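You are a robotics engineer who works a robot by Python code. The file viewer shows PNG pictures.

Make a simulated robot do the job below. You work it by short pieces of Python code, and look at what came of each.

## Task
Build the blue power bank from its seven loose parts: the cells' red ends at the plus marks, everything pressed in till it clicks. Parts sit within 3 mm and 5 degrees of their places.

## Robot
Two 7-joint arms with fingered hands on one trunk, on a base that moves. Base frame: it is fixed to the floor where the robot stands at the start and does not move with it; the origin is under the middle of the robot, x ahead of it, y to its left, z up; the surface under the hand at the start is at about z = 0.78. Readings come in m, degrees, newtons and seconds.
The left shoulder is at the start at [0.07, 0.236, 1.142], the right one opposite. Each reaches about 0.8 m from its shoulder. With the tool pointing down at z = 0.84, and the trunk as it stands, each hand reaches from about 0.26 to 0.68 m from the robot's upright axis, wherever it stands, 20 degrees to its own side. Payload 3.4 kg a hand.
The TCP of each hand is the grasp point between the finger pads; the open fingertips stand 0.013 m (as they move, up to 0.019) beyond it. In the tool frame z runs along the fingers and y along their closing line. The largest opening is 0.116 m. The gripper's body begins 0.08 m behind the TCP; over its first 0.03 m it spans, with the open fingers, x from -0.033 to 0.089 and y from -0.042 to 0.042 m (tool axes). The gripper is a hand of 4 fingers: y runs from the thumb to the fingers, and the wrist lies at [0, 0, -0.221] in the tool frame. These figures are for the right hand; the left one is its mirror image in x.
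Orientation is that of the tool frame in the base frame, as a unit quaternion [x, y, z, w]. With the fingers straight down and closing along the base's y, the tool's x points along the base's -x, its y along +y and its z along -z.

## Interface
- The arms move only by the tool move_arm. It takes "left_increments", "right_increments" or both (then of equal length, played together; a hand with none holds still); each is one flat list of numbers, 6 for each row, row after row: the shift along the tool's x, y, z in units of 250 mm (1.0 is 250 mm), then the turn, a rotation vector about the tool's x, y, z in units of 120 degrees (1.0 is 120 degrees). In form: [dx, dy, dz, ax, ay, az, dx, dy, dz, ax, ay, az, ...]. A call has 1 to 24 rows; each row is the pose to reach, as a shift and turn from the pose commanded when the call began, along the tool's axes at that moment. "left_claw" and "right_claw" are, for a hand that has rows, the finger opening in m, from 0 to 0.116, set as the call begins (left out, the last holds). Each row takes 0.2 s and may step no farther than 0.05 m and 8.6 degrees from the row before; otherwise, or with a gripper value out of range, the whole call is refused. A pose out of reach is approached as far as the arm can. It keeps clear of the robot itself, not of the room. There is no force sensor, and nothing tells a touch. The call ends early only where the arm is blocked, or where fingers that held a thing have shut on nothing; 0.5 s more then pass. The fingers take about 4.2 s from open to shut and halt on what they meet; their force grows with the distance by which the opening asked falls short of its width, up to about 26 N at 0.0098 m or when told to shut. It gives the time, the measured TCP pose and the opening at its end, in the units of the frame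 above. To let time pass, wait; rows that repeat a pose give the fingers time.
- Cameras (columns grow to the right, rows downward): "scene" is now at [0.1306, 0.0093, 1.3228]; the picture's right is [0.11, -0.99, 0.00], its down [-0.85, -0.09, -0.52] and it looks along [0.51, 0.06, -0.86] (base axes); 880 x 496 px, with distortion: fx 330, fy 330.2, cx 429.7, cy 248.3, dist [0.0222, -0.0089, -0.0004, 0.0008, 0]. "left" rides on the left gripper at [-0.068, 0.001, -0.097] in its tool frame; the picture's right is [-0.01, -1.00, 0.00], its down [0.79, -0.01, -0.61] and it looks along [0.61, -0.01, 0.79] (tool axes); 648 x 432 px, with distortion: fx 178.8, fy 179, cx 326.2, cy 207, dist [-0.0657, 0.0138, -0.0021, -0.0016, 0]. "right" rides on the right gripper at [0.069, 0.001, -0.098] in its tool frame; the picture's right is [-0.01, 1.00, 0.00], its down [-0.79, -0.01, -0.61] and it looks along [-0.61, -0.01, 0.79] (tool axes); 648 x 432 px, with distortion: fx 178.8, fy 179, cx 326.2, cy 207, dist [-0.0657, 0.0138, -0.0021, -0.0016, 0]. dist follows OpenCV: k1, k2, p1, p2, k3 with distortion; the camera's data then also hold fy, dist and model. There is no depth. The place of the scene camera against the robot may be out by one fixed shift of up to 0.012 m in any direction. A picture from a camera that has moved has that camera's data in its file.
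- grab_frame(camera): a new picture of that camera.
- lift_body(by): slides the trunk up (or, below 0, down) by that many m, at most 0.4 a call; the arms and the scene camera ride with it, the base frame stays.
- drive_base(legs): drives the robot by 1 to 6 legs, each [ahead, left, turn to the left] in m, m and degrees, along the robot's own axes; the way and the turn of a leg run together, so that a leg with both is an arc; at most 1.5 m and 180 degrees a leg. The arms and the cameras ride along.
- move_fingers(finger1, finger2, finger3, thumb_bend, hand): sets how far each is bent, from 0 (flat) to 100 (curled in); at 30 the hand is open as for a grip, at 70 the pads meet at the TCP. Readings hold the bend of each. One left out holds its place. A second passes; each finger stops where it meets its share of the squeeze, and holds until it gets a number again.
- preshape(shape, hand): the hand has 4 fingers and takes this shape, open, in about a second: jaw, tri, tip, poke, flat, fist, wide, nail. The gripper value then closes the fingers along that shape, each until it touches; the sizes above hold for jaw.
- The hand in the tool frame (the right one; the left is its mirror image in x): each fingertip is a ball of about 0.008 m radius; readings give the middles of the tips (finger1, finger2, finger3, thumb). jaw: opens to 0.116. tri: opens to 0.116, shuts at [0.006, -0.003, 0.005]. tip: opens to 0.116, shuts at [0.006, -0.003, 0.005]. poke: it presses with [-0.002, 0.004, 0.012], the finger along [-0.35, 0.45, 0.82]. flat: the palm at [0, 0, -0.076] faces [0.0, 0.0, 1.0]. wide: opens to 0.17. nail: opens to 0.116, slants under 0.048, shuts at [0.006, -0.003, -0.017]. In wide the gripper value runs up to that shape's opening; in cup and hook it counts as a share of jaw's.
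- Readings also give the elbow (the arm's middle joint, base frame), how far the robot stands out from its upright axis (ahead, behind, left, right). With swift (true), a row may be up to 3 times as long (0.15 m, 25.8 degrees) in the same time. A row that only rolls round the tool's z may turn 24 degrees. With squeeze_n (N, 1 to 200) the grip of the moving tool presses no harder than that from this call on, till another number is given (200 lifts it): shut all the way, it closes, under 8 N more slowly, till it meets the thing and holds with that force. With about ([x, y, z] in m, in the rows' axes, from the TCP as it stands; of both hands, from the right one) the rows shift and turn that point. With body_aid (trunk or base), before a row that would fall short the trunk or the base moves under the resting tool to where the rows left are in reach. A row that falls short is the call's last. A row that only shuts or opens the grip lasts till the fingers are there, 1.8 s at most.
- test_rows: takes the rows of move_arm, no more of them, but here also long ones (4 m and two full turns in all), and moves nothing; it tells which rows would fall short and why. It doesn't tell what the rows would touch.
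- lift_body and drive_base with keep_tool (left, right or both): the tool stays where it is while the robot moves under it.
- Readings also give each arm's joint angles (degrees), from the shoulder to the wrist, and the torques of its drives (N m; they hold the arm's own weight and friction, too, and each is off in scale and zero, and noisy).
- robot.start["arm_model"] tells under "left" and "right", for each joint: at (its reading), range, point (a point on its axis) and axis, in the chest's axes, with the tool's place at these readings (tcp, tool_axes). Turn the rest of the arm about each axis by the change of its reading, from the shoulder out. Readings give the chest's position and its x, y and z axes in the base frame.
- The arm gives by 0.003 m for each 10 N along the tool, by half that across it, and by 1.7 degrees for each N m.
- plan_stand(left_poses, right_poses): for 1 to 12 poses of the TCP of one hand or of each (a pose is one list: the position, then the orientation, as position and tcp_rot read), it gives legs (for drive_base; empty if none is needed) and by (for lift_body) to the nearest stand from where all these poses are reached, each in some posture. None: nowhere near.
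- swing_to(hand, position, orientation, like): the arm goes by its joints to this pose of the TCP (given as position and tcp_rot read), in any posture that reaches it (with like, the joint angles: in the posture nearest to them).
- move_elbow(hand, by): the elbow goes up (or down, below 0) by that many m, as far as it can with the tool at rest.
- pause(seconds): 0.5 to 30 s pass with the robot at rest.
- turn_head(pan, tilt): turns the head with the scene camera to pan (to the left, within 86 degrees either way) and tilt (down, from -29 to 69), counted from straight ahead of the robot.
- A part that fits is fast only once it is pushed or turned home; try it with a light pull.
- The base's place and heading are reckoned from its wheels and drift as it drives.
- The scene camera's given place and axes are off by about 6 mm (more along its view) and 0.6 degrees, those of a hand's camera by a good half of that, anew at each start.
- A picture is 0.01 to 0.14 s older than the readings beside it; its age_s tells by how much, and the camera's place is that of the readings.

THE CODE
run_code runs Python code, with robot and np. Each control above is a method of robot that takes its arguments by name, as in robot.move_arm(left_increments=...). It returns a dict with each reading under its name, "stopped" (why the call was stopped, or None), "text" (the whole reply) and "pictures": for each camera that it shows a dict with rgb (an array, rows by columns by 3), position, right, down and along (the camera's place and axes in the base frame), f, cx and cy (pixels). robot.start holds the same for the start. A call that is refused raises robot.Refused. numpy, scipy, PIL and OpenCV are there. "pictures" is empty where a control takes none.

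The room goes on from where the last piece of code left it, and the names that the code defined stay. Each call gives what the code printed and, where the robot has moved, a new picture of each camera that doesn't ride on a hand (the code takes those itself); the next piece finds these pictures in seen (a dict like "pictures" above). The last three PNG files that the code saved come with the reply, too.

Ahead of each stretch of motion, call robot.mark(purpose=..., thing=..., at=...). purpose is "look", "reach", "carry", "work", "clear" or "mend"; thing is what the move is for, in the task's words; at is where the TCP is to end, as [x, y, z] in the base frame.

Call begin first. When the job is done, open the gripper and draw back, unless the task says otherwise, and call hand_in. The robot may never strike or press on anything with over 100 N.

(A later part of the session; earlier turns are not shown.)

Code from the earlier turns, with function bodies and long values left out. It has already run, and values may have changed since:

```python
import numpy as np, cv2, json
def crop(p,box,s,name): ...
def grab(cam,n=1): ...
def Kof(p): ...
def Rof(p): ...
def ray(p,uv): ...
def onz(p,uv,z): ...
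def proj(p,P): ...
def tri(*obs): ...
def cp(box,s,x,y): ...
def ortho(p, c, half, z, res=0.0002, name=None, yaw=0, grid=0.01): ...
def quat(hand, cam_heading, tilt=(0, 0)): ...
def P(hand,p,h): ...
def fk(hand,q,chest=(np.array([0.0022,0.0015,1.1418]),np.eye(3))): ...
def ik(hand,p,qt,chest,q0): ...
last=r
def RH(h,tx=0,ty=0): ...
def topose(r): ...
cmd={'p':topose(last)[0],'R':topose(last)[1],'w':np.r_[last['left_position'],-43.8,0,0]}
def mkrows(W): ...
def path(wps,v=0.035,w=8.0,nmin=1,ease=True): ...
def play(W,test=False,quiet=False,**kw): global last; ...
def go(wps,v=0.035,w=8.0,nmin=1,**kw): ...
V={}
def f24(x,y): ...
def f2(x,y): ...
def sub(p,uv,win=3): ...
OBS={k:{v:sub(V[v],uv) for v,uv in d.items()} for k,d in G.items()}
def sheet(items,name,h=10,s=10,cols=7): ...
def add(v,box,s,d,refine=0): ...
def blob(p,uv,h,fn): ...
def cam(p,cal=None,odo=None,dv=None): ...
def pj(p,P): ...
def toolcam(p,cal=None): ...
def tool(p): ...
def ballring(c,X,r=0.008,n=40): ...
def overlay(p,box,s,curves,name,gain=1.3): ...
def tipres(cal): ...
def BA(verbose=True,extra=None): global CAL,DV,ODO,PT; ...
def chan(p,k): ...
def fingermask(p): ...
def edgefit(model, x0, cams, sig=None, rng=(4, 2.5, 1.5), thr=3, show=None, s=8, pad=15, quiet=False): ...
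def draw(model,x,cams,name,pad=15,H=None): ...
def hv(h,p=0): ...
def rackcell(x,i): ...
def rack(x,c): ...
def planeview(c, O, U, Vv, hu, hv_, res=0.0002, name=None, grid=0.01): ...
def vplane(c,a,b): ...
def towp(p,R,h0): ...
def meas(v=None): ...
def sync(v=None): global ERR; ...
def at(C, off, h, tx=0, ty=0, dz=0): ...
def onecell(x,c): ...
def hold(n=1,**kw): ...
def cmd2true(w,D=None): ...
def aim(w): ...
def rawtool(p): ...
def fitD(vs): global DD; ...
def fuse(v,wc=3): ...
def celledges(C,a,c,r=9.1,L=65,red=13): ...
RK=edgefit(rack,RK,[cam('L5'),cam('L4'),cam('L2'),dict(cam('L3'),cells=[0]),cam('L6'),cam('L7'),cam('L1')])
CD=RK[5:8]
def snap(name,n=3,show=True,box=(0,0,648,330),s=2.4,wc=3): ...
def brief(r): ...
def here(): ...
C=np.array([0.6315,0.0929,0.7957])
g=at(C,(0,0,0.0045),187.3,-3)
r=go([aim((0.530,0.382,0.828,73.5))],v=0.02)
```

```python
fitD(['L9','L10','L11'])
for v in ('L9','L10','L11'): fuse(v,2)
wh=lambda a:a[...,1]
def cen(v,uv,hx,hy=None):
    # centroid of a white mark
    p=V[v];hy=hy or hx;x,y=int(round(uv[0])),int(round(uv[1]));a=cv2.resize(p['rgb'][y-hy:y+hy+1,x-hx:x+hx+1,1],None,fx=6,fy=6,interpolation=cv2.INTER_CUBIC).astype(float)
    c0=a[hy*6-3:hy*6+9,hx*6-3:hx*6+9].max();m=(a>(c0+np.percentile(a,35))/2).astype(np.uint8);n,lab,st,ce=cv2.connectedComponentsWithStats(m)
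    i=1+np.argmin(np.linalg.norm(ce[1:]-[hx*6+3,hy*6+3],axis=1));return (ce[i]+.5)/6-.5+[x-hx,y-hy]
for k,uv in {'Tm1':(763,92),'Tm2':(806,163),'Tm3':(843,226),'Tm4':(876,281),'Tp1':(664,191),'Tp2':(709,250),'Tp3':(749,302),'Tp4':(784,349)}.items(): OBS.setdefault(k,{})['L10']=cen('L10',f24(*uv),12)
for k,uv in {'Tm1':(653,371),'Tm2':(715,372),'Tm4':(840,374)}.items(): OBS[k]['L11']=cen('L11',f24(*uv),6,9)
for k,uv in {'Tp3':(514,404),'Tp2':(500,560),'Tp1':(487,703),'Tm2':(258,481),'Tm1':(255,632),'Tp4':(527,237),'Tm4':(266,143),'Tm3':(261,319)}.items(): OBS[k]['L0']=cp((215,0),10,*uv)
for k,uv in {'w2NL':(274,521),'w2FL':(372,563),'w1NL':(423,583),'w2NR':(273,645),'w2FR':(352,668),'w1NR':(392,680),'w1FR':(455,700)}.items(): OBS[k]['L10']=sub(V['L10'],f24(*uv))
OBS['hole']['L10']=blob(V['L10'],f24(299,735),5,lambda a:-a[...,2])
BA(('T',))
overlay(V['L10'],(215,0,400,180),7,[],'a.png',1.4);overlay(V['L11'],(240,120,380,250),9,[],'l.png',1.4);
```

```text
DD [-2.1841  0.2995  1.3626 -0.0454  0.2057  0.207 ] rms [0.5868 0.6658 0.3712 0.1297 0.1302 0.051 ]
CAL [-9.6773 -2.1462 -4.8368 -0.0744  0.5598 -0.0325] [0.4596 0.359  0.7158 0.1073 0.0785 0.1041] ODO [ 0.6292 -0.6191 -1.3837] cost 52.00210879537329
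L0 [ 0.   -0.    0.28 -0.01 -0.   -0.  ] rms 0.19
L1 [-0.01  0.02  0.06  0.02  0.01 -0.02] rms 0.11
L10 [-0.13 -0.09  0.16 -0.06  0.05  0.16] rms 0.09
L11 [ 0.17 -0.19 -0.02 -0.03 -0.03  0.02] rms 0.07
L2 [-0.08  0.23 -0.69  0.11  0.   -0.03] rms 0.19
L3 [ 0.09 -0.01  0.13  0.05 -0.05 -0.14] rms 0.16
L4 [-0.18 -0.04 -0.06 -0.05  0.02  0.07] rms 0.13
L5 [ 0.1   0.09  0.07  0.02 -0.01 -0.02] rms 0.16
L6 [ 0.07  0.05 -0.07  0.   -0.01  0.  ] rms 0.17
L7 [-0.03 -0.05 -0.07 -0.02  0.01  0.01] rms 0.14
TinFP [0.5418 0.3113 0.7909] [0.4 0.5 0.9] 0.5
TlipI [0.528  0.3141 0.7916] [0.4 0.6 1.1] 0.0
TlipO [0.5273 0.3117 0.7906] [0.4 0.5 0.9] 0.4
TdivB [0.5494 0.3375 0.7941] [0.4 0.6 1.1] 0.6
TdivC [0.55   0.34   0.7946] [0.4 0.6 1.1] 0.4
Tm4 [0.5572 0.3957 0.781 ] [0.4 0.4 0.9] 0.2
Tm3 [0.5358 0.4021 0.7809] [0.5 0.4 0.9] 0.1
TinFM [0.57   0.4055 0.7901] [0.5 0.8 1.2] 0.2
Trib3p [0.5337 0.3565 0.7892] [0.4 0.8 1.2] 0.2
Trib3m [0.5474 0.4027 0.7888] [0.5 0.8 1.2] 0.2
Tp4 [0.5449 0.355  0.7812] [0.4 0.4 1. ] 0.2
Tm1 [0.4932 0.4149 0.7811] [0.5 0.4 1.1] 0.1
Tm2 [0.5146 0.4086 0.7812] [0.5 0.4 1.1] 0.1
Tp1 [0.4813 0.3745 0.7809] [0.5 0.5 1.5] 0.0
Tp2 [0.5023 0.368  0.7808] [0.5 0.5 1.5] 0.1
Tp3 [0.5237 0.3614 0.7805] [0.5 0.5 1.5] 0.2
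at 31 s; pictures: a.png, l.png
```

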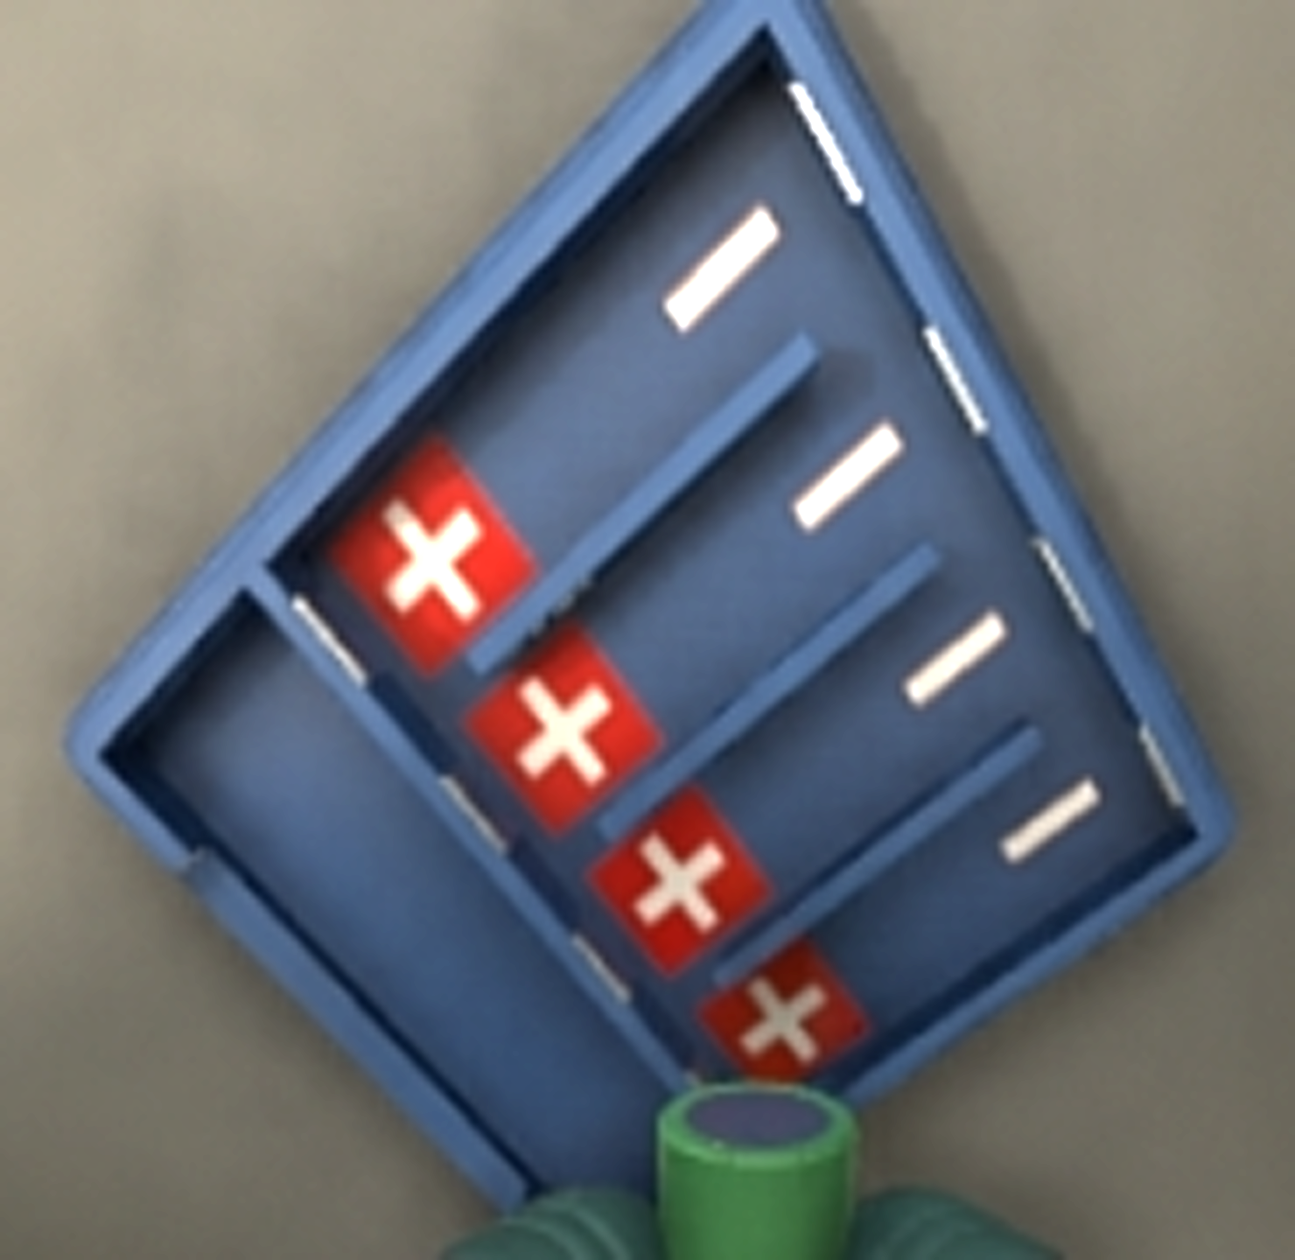

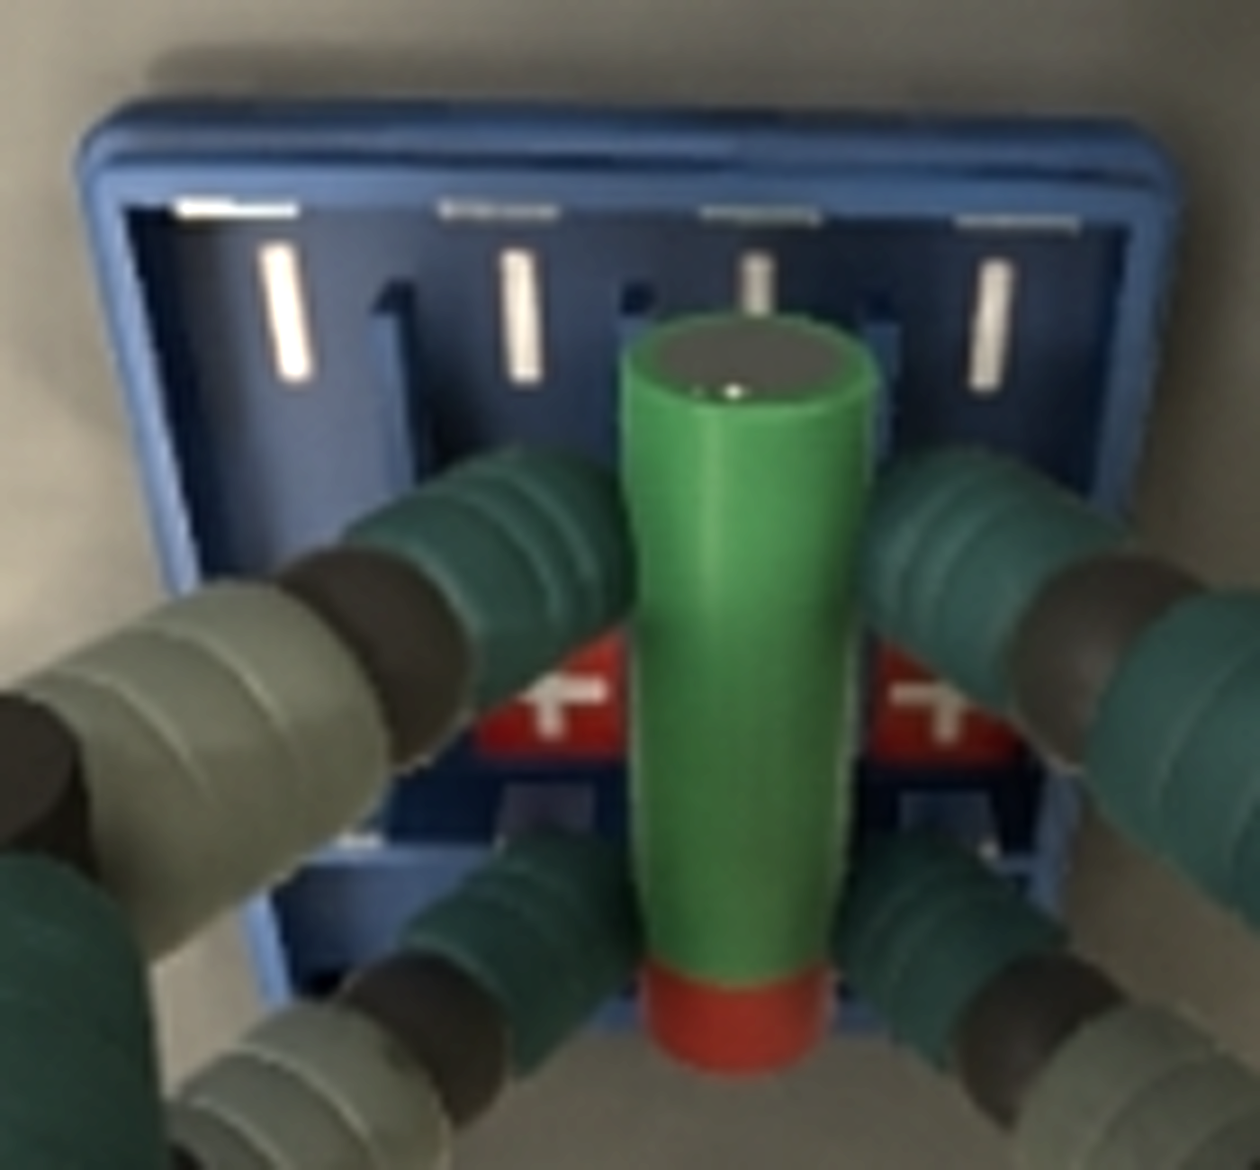

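```python
def TF(x):
    O=np.array([x[0],x[1],0.])/1000;U=hv(x[2]);Vv=hv(x[2]+90);M=np.array([U,Vv,[0,0,1]])
    return (lambda q:O+np.array(q,float)@M/1000),(lambda d:np.array(d,float)@M)
def seg(F,a,b,n=10): return F(np.linspace(a,b,n))
def tray(x,c):
    F,D=TF(x);zt,um,d0,d1,up,W,zf,pt,hm=x[3:12];E=[];parts=c.get('parts','wdpm')
    if 'w' in parts:
        for s in(-1,1):
            E.append((seg(F,(um+2,s*W,zt),(d0-2,s*W,zt),16),D((0,s,0)),'B',1));E.append((seg(F,(d1+2,s*W,zt),(up-2,s*W,zt),8),D((0,s,0)),'B',1))
            E.append((seg(F,(up,s*(W-2),zt),(up,s*(W-12),zt),5),D((1,0,0)),'B',1))
        for k in(-1,0,1): E.append((seg(F,(um,k*pt-4,zt),(um,k*pt+4,zt),4),D((-1,0,0)),'B',1))
    if 'd' in parts:
        for k in(-1,0,1): E.append((seg(F,(d0,k*pt-4,zt),(d0,k*pt+4,zt),4),D((1,0,0)),'B',1))
        E.append((seg(F,(d1,-W+3,zt),(d1,W-3,zt),16),D((-1,0,0)),'B',1))
    for i in c.get('bays',range(4)):
        v=(i-1.5)*pt
        for s in(-1,1):
            if 'm' in parts:
                E.append((seg(F,(-hm-4,v+s*1.4,zf),(-hm+4,v+s*1.4,zf),4),D((0,-s,0)),'G',1));E.append((seg(F,(-hm+s*6.2,v-.5,zf),(-hm+s*6.2,v+.5,zf),3),D((-s,0,0)),'G',1))
            if 'p' in parts:
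                for t in(-1,1):
                    E.append((seg(F,(hm+t*3,v+s*1.4,zf),(hm+t*5,v+s*1.4,zf),2),D((0,-s,0)),'G',1));E.append((seg(F,(hm+s*1.4,v+t*3,zf),(hm+s*1.4,v+t*5,zf),2),D((-s,0,0)),'G',1))
    return E
O=np.mean([PT['T%s%d'%(a,i)] for a in 'pm' for i in (1,2,3,4)],0)
TR=edgefit(tray,[O[0]*1000,O[1]*1000,253.2,791.5,-34.5,34.5,37,64.5,43,781,22.2,21.2],[cam('L10'),cam('L11'),cam('L3'),cam('L2')],rng=(2,1.5,1.2),thr=8,show='a.png')
def heldcell(v,sgn,x0=None,show=None,zs=1.0):
    c=dict(toolcam(V[v]),side='g')
    def m(x,c):
        a=np.array([1,np.radians(x[3]),np.radians(x[4])]);return celledges(np.array(x[:3])/1000,sgn*a/np.linalg.norm(a),c,*CD)
    return edgefit(m,[0,0,4.5,0,0] if x0 is None else x0,[c],sig=[5,5,zs,3,0.5],show=show)
HC=heldcell('L11',1,show='l.png');heldcell('L10',1);heldcell('L9',1);heldcell('L8',1)
a,R=tool('L8');print(R.inv().apply(rackcell(RK,0)-a))
```

```text
fit [519.01 384.89 253.13 790.78 -34.58  34.02  36.98  64.27  43.18 780.96  22.26  21.19] sd [0.03 0.04 0.04 0.15 0.08 0.12 0.12 0.12 0.04 0.09 0.03 0.05] n [201, 104, 82, 36] med 0.1
fit [-3.32 -0.48  3.16  0.86  0.04] sd [0.23 0.11 0.42 0.28 0.47] n [53] med 0.25
fit [-3.01 -0.54  3.55  0.88  0.09] sd [0.24 0.1  0.41 0.3  0.45] n [44] med 0.21
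fit [-3.12 -0.49  3.14  0.79  0.21] sd [0.27 0.07 0.39 0.21 0.44] n [56] med 0.19
fit [-2.98 -0.21  3.21  0.69  0.1 ] sd [0.25 0.08 0.4  0.23 0.45] n [61] med 0.2
[-0.0009  0.0002  0.0033]
at 31 s; pictures: a.png, l.png
```

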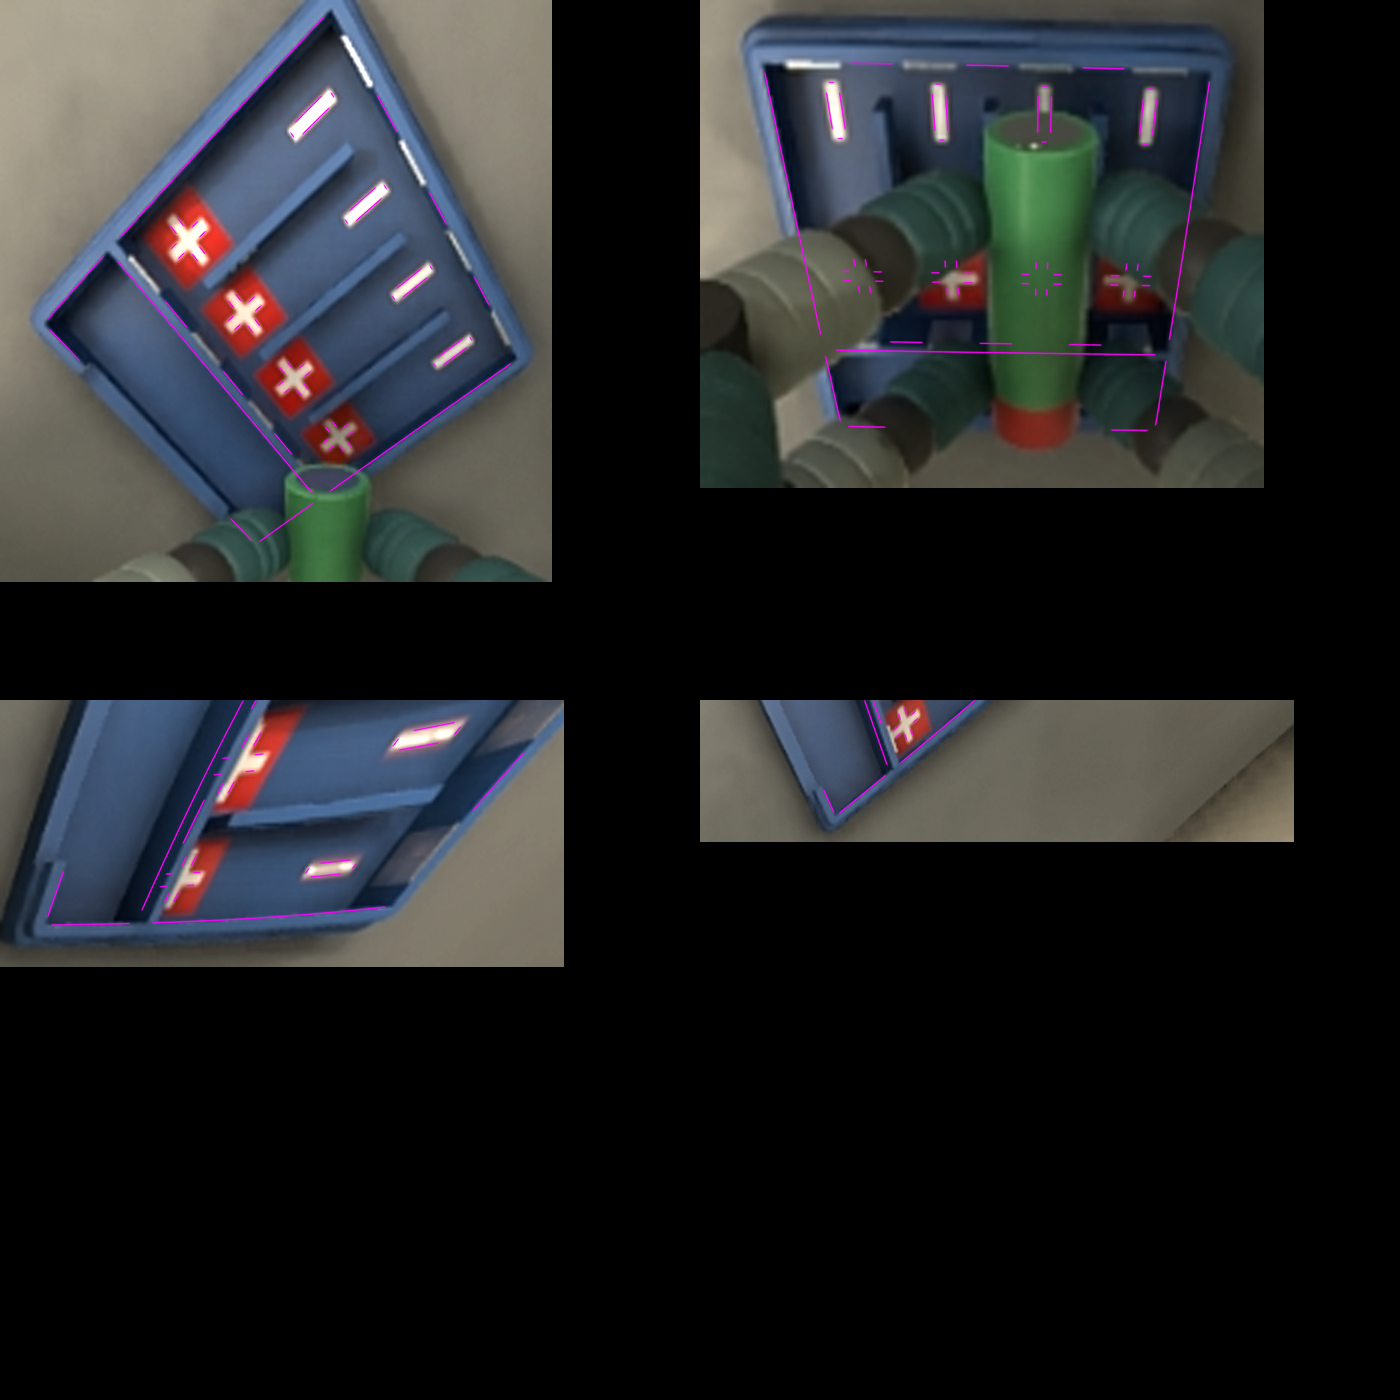

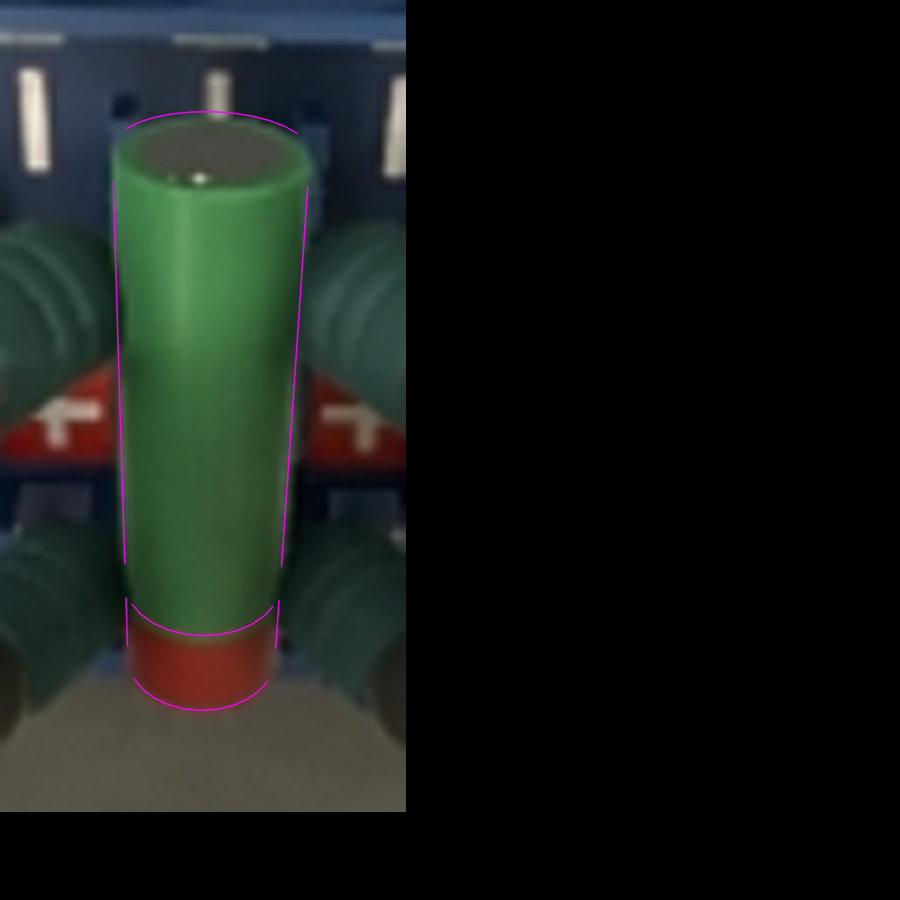

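```python
def tray(x,c):
    x=np.r_[x,TR[len(x):]]
    F,D=TF(x);zt,um,d0,d1,up,W,zf,pt,hm,zd=x[3:13];E=[];parts=c.get('parts','wdpm')
    if 'w' in parts:
        for s in(-1,1):
            E.append((seg(F,(um+2,s*W,zt),(d0-2,s*W,zt),16),D((0,s,0)),'B',1));E.append((seg(F,(d1+2,s*W,zt),(up-2,s*W,zt),8),D((0,s,0)),'B',1))
            E.append((seg(F,(up,s*(W-2),zt),(up,s*(W-12),zt),5),D((1,0,0)),'B',1))
        for k in(-1,0,1): E.append((seg(F,(um,k*pt-4,zt),(um,k*pt+4,zt),4),D((-1,0,0)),'B',1))
    if 'd' in parts:
        for k in(-1,0,1): E.append((seg(F,(d0,k*pt-4,zd),(d0,k*pt+4,zd),4),D((1,0,0)),'B',1))
        E.append((seg(F,(d1,-W+3,zd),(d1,W-3,zd),16),D((-1,0,0)),'B',1))
    for i in c.get('bays',range(4)):
        v=(i-1.5)*pt
        for s in(-1,1):
            if 'm' in parts:
                E.append((seg(F,(-hm-4,v+s*1.4,zf),(-hm+4,v+s*1.4,zf),4),D((0,-s,0)),'G',1));E.append((seg(F,(-hm+s*6.2,v-.5,zf),(-hm+s*6.2,v+.5,zf),3),D((-s,0,0)),'G',1))
            if 'p' in parts:
                for t in(-1,1):
                    E.append((seg(F,(hm+t*3,v+s*1.4,zf),(hm+t*5,v+s*1.4,zf),2),D((0,-s,0)),'G',1));E.append((seg(F,(hm+s*1.4,v+t*3,zf),(hm+s*1.4,v+t*5,zf),2),D((-s,0,0)),'G',1))
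    return E
TR=np.r_[TR[:12],794.3]
TR=edgefit(tray,TR,[cam('L10'),dict(cam('L11'),parts='wdm',bays=[0,1,3]),dict(cam('L3'),parts='wdm'),cam('L2')],rng=(2,1.5,1.2),thr=8)
c=toolcam(V['L11'])
for z in (0.003,0.0045): 
    print('end',onz(c,cp((240,120),9,752,358),z),'red line top',onz(c,cp((240,120),9,738,988),z-0.0089),'far top',onz(c,cp((240,120),9,738,1076),z-0.0089))
c=toolcam(V['L8']);b=(180,100)
print('L8 end1',onz(c,cp(b,5,714,300),0.0037))
c=cam('L8');zc=0.7968
print([ (onz(c,cp(b,5,*uv),z)-rackcell(RK,0))@hv(RK[3]) for uv,z in (((714,300),zc),((418,297),zc),((425,412),zc+.0089),((708,648),zc+.0089),((708,699),zc+.0089))])
```

```text
fit [519.01 384.87 253.13 790.8  -34.6   33.24  36.17  64.24  43.17 780.85  22.28  21.19 793.6 ] sd [0.03 0.05 0.04 0.15 0.08 0.1  0.09 0.12 0.04 0.11 0.03 0.05 0.11] n [200, 83, 69, 42] med 0.1
end [-0.0343 -0.0012  0.003 ] red line top [ 0.0169 -0.0003 -0.0059] far top [ 0.0277 -0.0003 -0.0059]
end [-0.0337 -0.0012  0.0045] red line top [ 0.0184 -0.0003 -0.0044] far top [ 0.0293 -0.0003 -0.0044]
L8 end1 [-0.0338 -0.0008  0.0037]
[np.float64(-0.03280058521412876), np.float64(-0.03192917131866983), np.float64(-0.020385946021153147), np.float64(0.018711657668304887), np.float64(0.030072532221437406)]
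at 31 s; pictures: none, as the robot has not moved
```

```python
def bay(i,z,u=-0.5): return TF(TR)[0]((u,(i-2.5)*TR[10],z))
off=np.array([-0.0018,-0.0006,0.0038])
g=at(bay(3,805),off,73.9)
robot.mark(purpose='carry',thing='first cell',at=list(at(bay(3,797.5),off,73.9)[:3]))
go([aim(g)],v=0.008)
snap('L12',box=(230,120,400,260),s=8)
def traynow(v,show=None,**kw):
    x=edgefit(tray,TR[:3],[dict(cam(v),**kw)],rng=(3,2,1.2),thr=8,show=show);print('tray shift (u,v)',np.round([(x-TR[:3])[:2]@hv(TR[2])[:2],(x-TR[:3])[:2]@hv(TR[2]+90)[:2]],2));return x
traynow('L12','a.png',parts='wm',bays=[0,1,3]);
```

```text
t 32.6 None [0.5291, 0.3797, 0.809] err [ 0.4 -0.9  0.2 -0.2  0.2 -0. ] w 0.0201 j7 -14.8 tq [-1.56, 12.48, 4.09, -1.55, 0.04, -0.06, -0.06]
L12 aim [ 0.5287  0.3806  0.8088 73.9    -0.      0.    ] cam [ 0.7  0.3  0.7 -0.2  0.1  0. ] read [ 0.4 -0.9  0.2 -0.2  0.2 -0. ]
fit [518.87 385.54 253.35] sd [0.07 0.08 0.12] n [77] med 0.13
tray shift (u,v) [-0.6  -0.33]
at 33 s; pictures: scene, l.png, a.png
```

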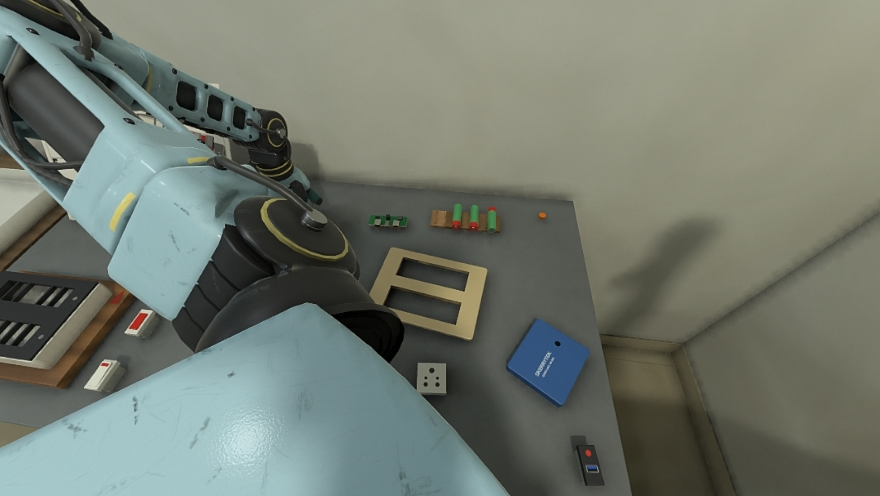

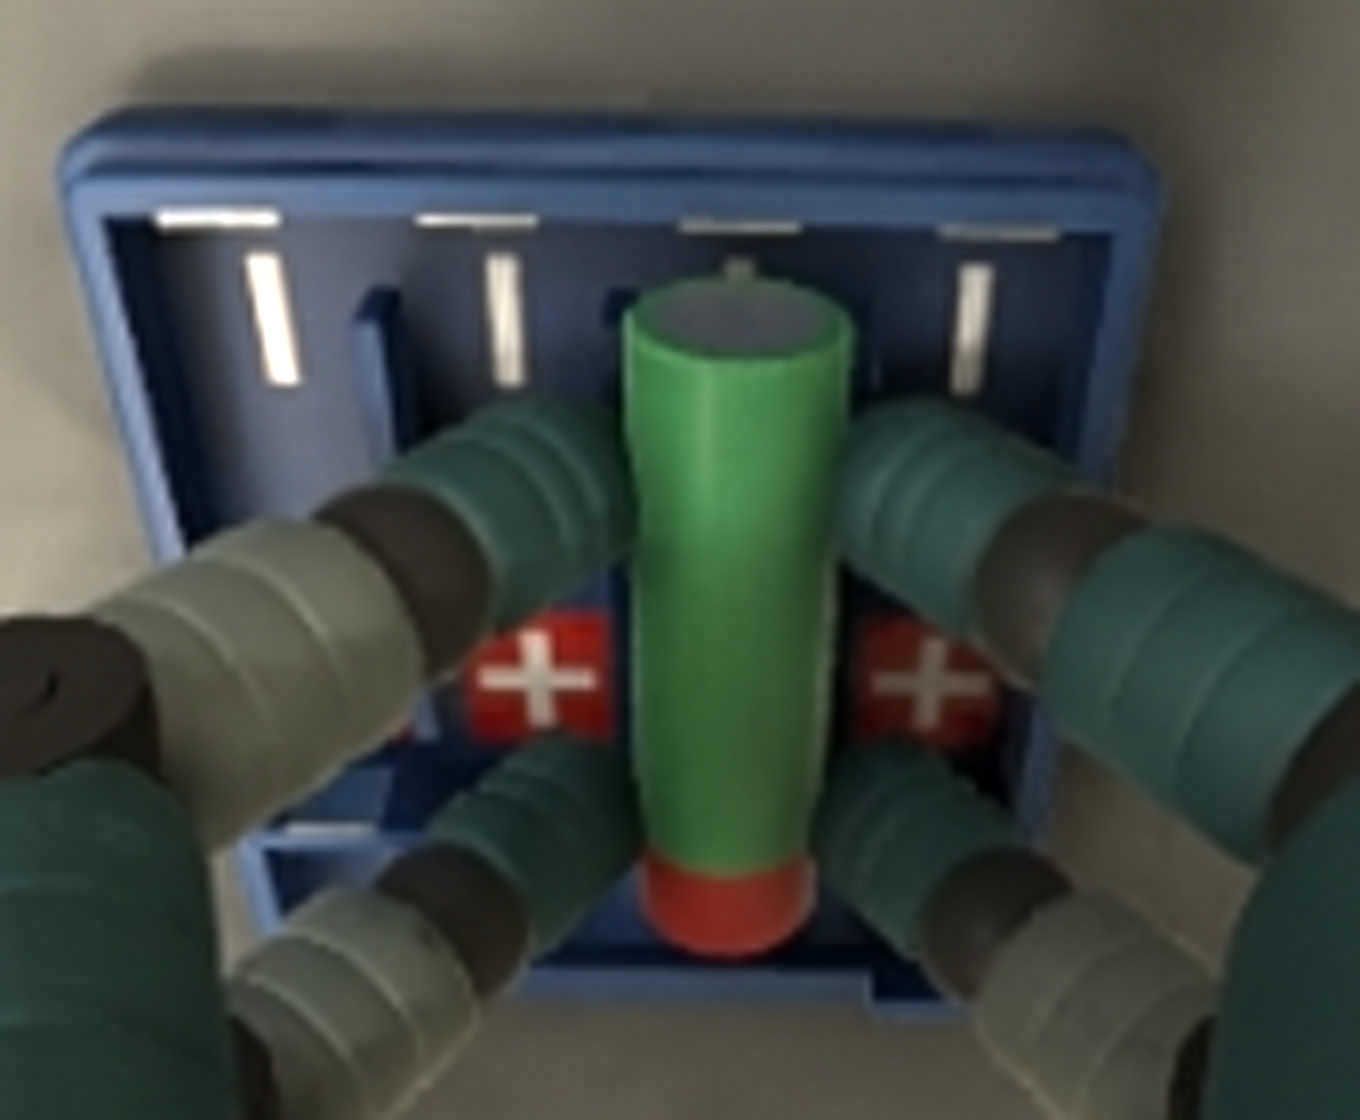

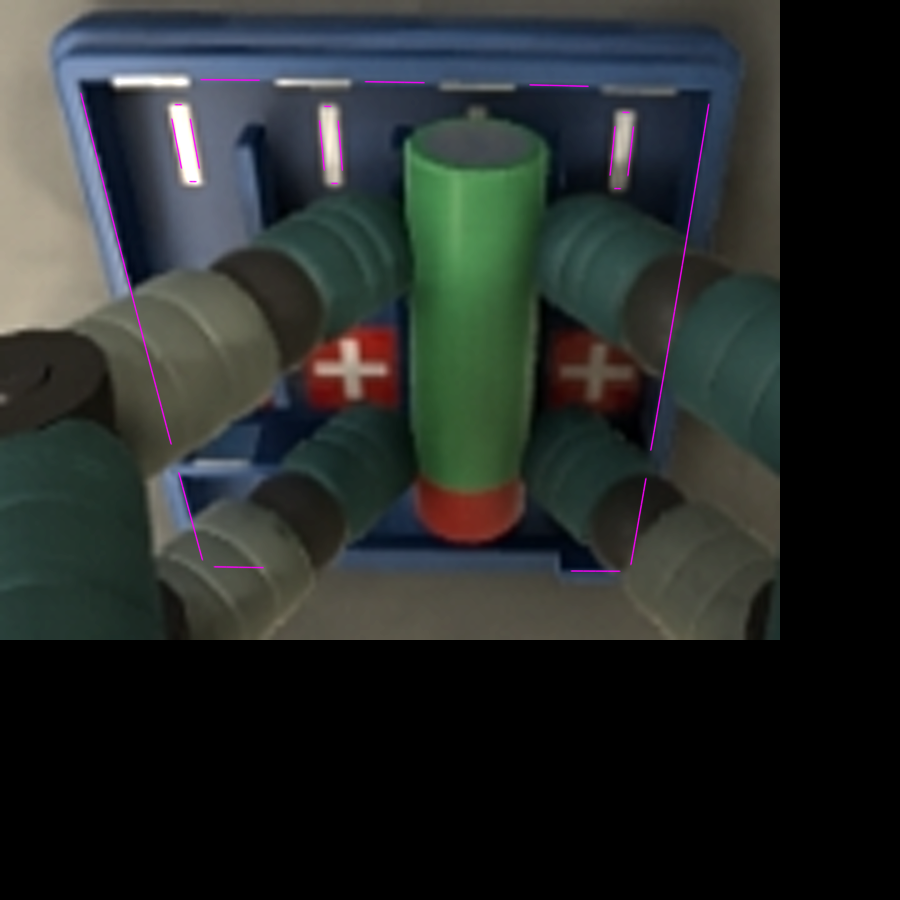

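```python
g=at(bay(3,797,-1.2),off,73.9)
r=go([aim(g)],v=0.004);snap('L13',box=(230,120,400,260),s=8,show='a.png',wc=1)
robot.mark(purpose='clear',thing='first cell',at=list(g[:3]))
r=hold(1,left_claw=0.024);print(r['left_fingertips'])
snap('L14',box=(230,120,400,260),s=8,wc=1);
```

```text
t 33.6 None [0.5296, 0.381, 0.8026] err [ 0.7 -0.2  1.8 -0.2  0.2 -0.1] w 0.02 j7 -15.0 tq [-1.99, 10.88, 2.94, -1.31, 0.02, 0.08, -0.09]
L13 aim [ 0.5289  0.3812  0.8008 73.9    -0.      0.    ] cam [ 0.6 -0.3  1.  -0.2  0.1  0. ] read [ 0.7 -0.2  1.8 -0.2  0.2 -0.1]
t 34.3 None [0.5286, 0.3802, 0.8009] err [-0.3 -1.   0.1 -0.2  0.2 -0. ] w 0.0241 j7 -15.0 tq [-2.33, 12.14, 3.73, -1.17, -0.16, -0.1, -0.02]
[[-0.0188, 0.0175, 0.0028], [0.0189, 0.0183, 0.0044], [0.0191, -0.0157, 0.0039], [-0.0195, -0.0172, 0.0029]]
L14 aim [ 0.5289  0.3812  0.8008 73.9    -0.      0.    ] cam [ 1.2 -0.3  0.9 -0.1  0.2 -0. ] read [-0.3 -1.   0.1 -0.2  0.2 -0. ]
at 34 s; pictures: scene, a.png, l.png
```

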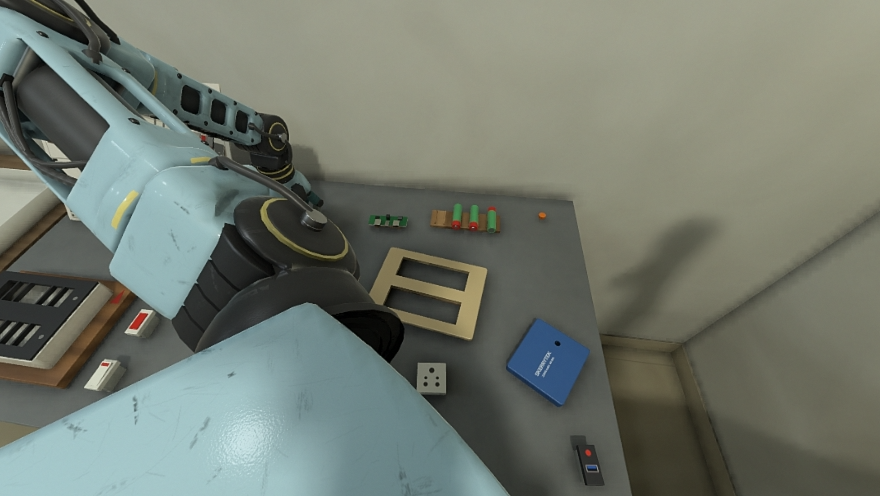

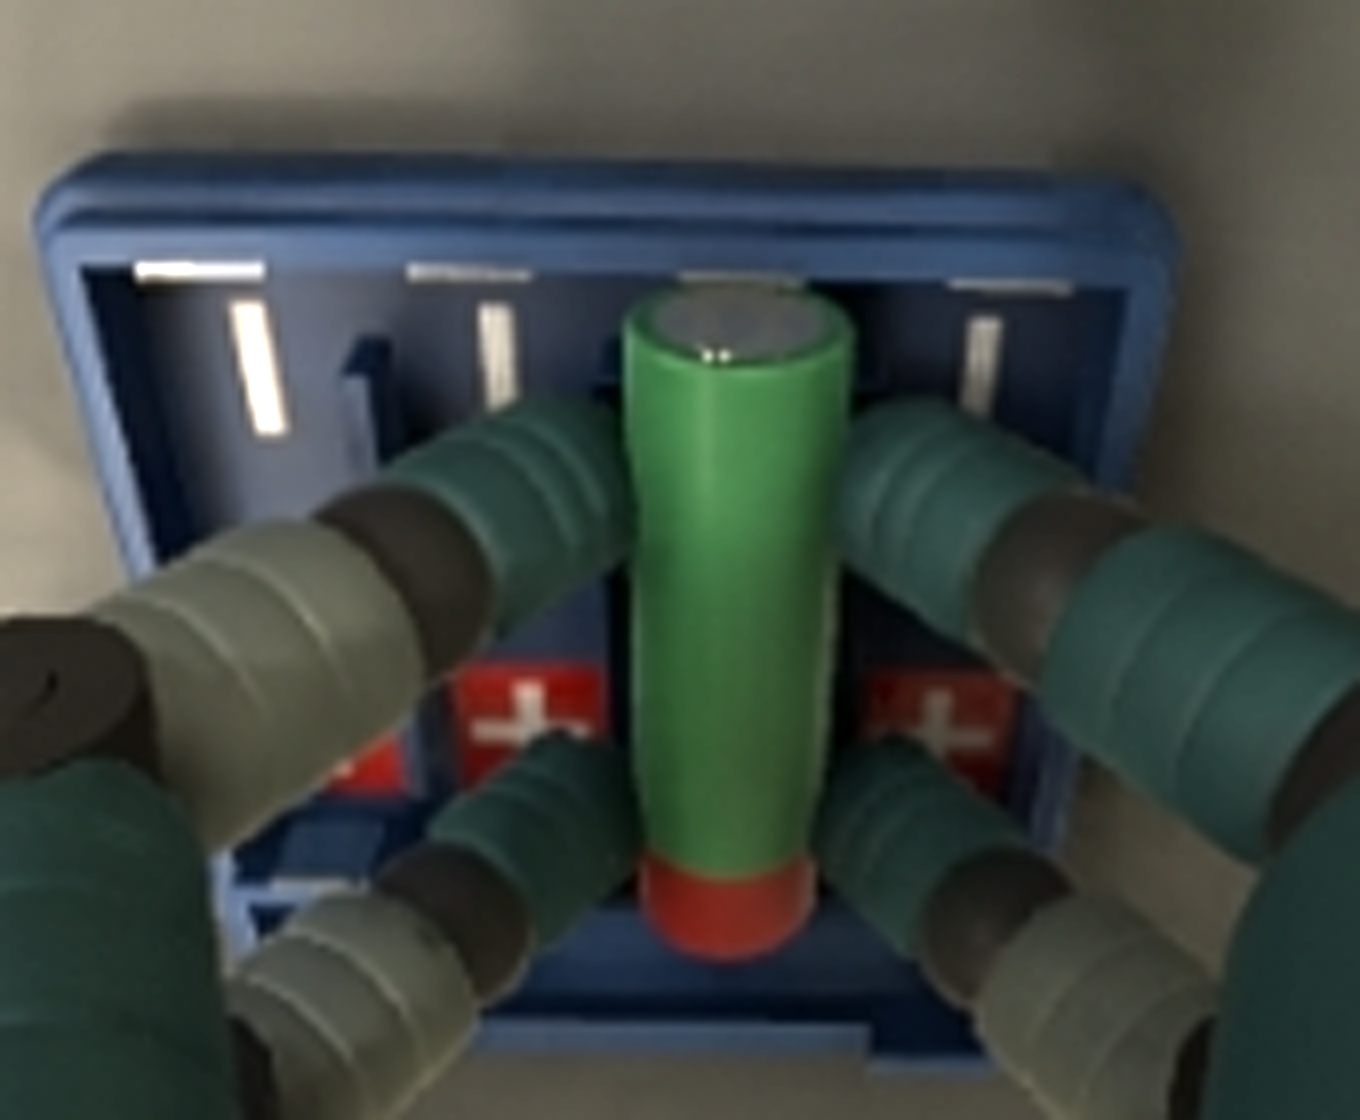

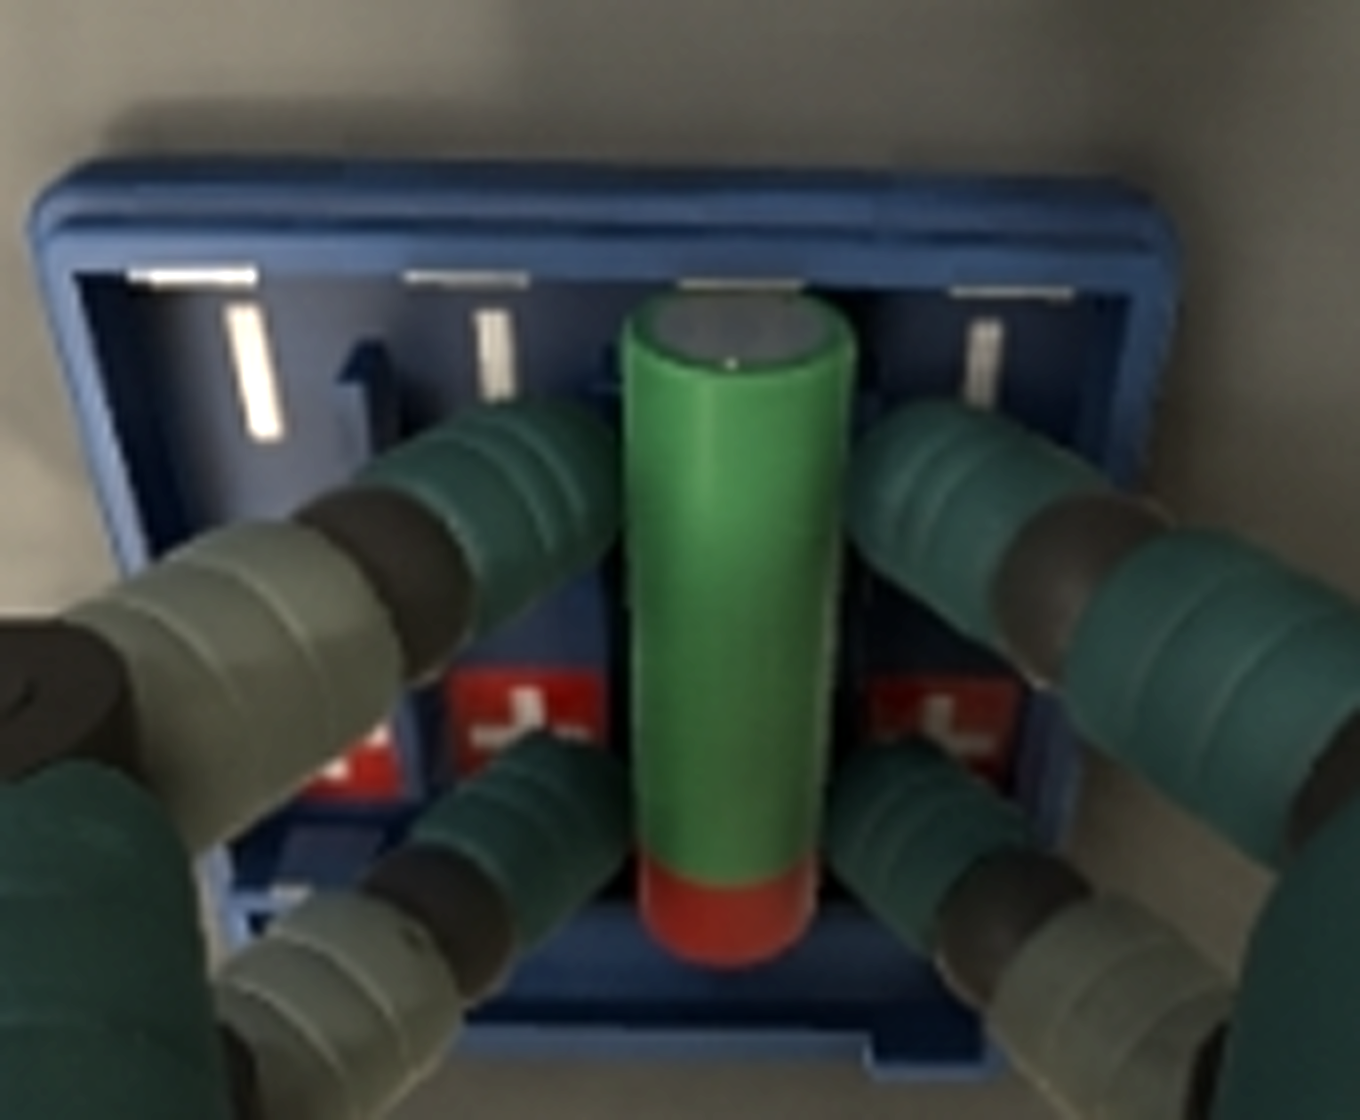

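```python
def Jz(r):
    ch=(np.array(r['chest position']),np.array(r['chest axes']).T);t,R,pts,axs=fk('left',r['left_joint angles'],ch)
    return np.array([np.cross(a,t-p) for a,p in zip(axs,pts)])
def force(r,r0):
    J=Jz(r);d=np.array(r['left_joint torques'])-np.array(r0['left_joint torques']);return round(float(-(J[:,2]@d)/(J[:,2]@J[:,2])),1)
pc=bay(3,0,-0.7)
robot.mark(purpose='work',thing='first cell',at=[pc[0],pc[1],0.808])
go([aim((pc[0],pc[1],0.8215,73.2))],v=0.012)
r0=hold(1,left_claw=0.0,squeeze_n=200);print(r0['left_fingertips'])
snap('L15',box=(230,120,400,260),s=8,show='a.png')
r=go([aim((pc[0],pc[1],0.806,73.2))],v=0.004);print('F',force(r,r0),r['left_fingertips'])
snap('L16',box=(230,120,400,260),s=8,wc=0);
```

```text
t 35.4 None [0.5297, 0.3815, 0.8218] err [-0.2 -0.8  0.3 -0.   0.2 -0. ] w 0.024 j7 -16.0 tq [-1.39, 14.06, 4.27, -1.59, -0.04, 0.1, -0.05]
t 36.9 None [0.5295, 0.3815, 0.8218] err [-0.4 -0.8  0.3 -0.   0.2 -0. ] w 0.0 j7 -16.0 tq [-2.47, 13.18, 4.26, -1.44, -0.06, -0.04, 0.0]
[[-0.0184, 0.0063, 0.0046], [0.019, 0.0062, 0.005], [0.0192, -0.0064, 0.005], [-0.0188, -0.0062, 0.0039]]
L15 aim [ 0.5299  0.3823  0.8215 73.2    -0.      0.    ] cam [-0.5  0.1 -0.2  0.1  0.  -0. ] read [-0.4 -0.8  0.3 -0.   0.2 -0. ]
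t 38.3 None [0.5295, 0.3825, 0.8124] err [-0.4  0.2  6.4 -0.   0.3 -0. ] w 0.0 j7 -16.4 tq [-2.32, 6.07, 1.28, 0.02, 0.28, 0.09, -0.01]
F 19.7 [[-0.0193, 0.0049, 0.0054], [0.019, 0.0062, 0.005], [0.0192, -0.0064, 0.005], [-0.019, -0.0064, 0.0042]]
L16 aim [ 0.5299  0.3823  0.806  73.2    -0.      0.    ] cam [1.4 0.2 6.6 0.  0.2 0. ] read [-0.4  0.2  6.4 -0.   0.3 -0. ]
at 38 s; pictures: scene, a.png, l.png
```

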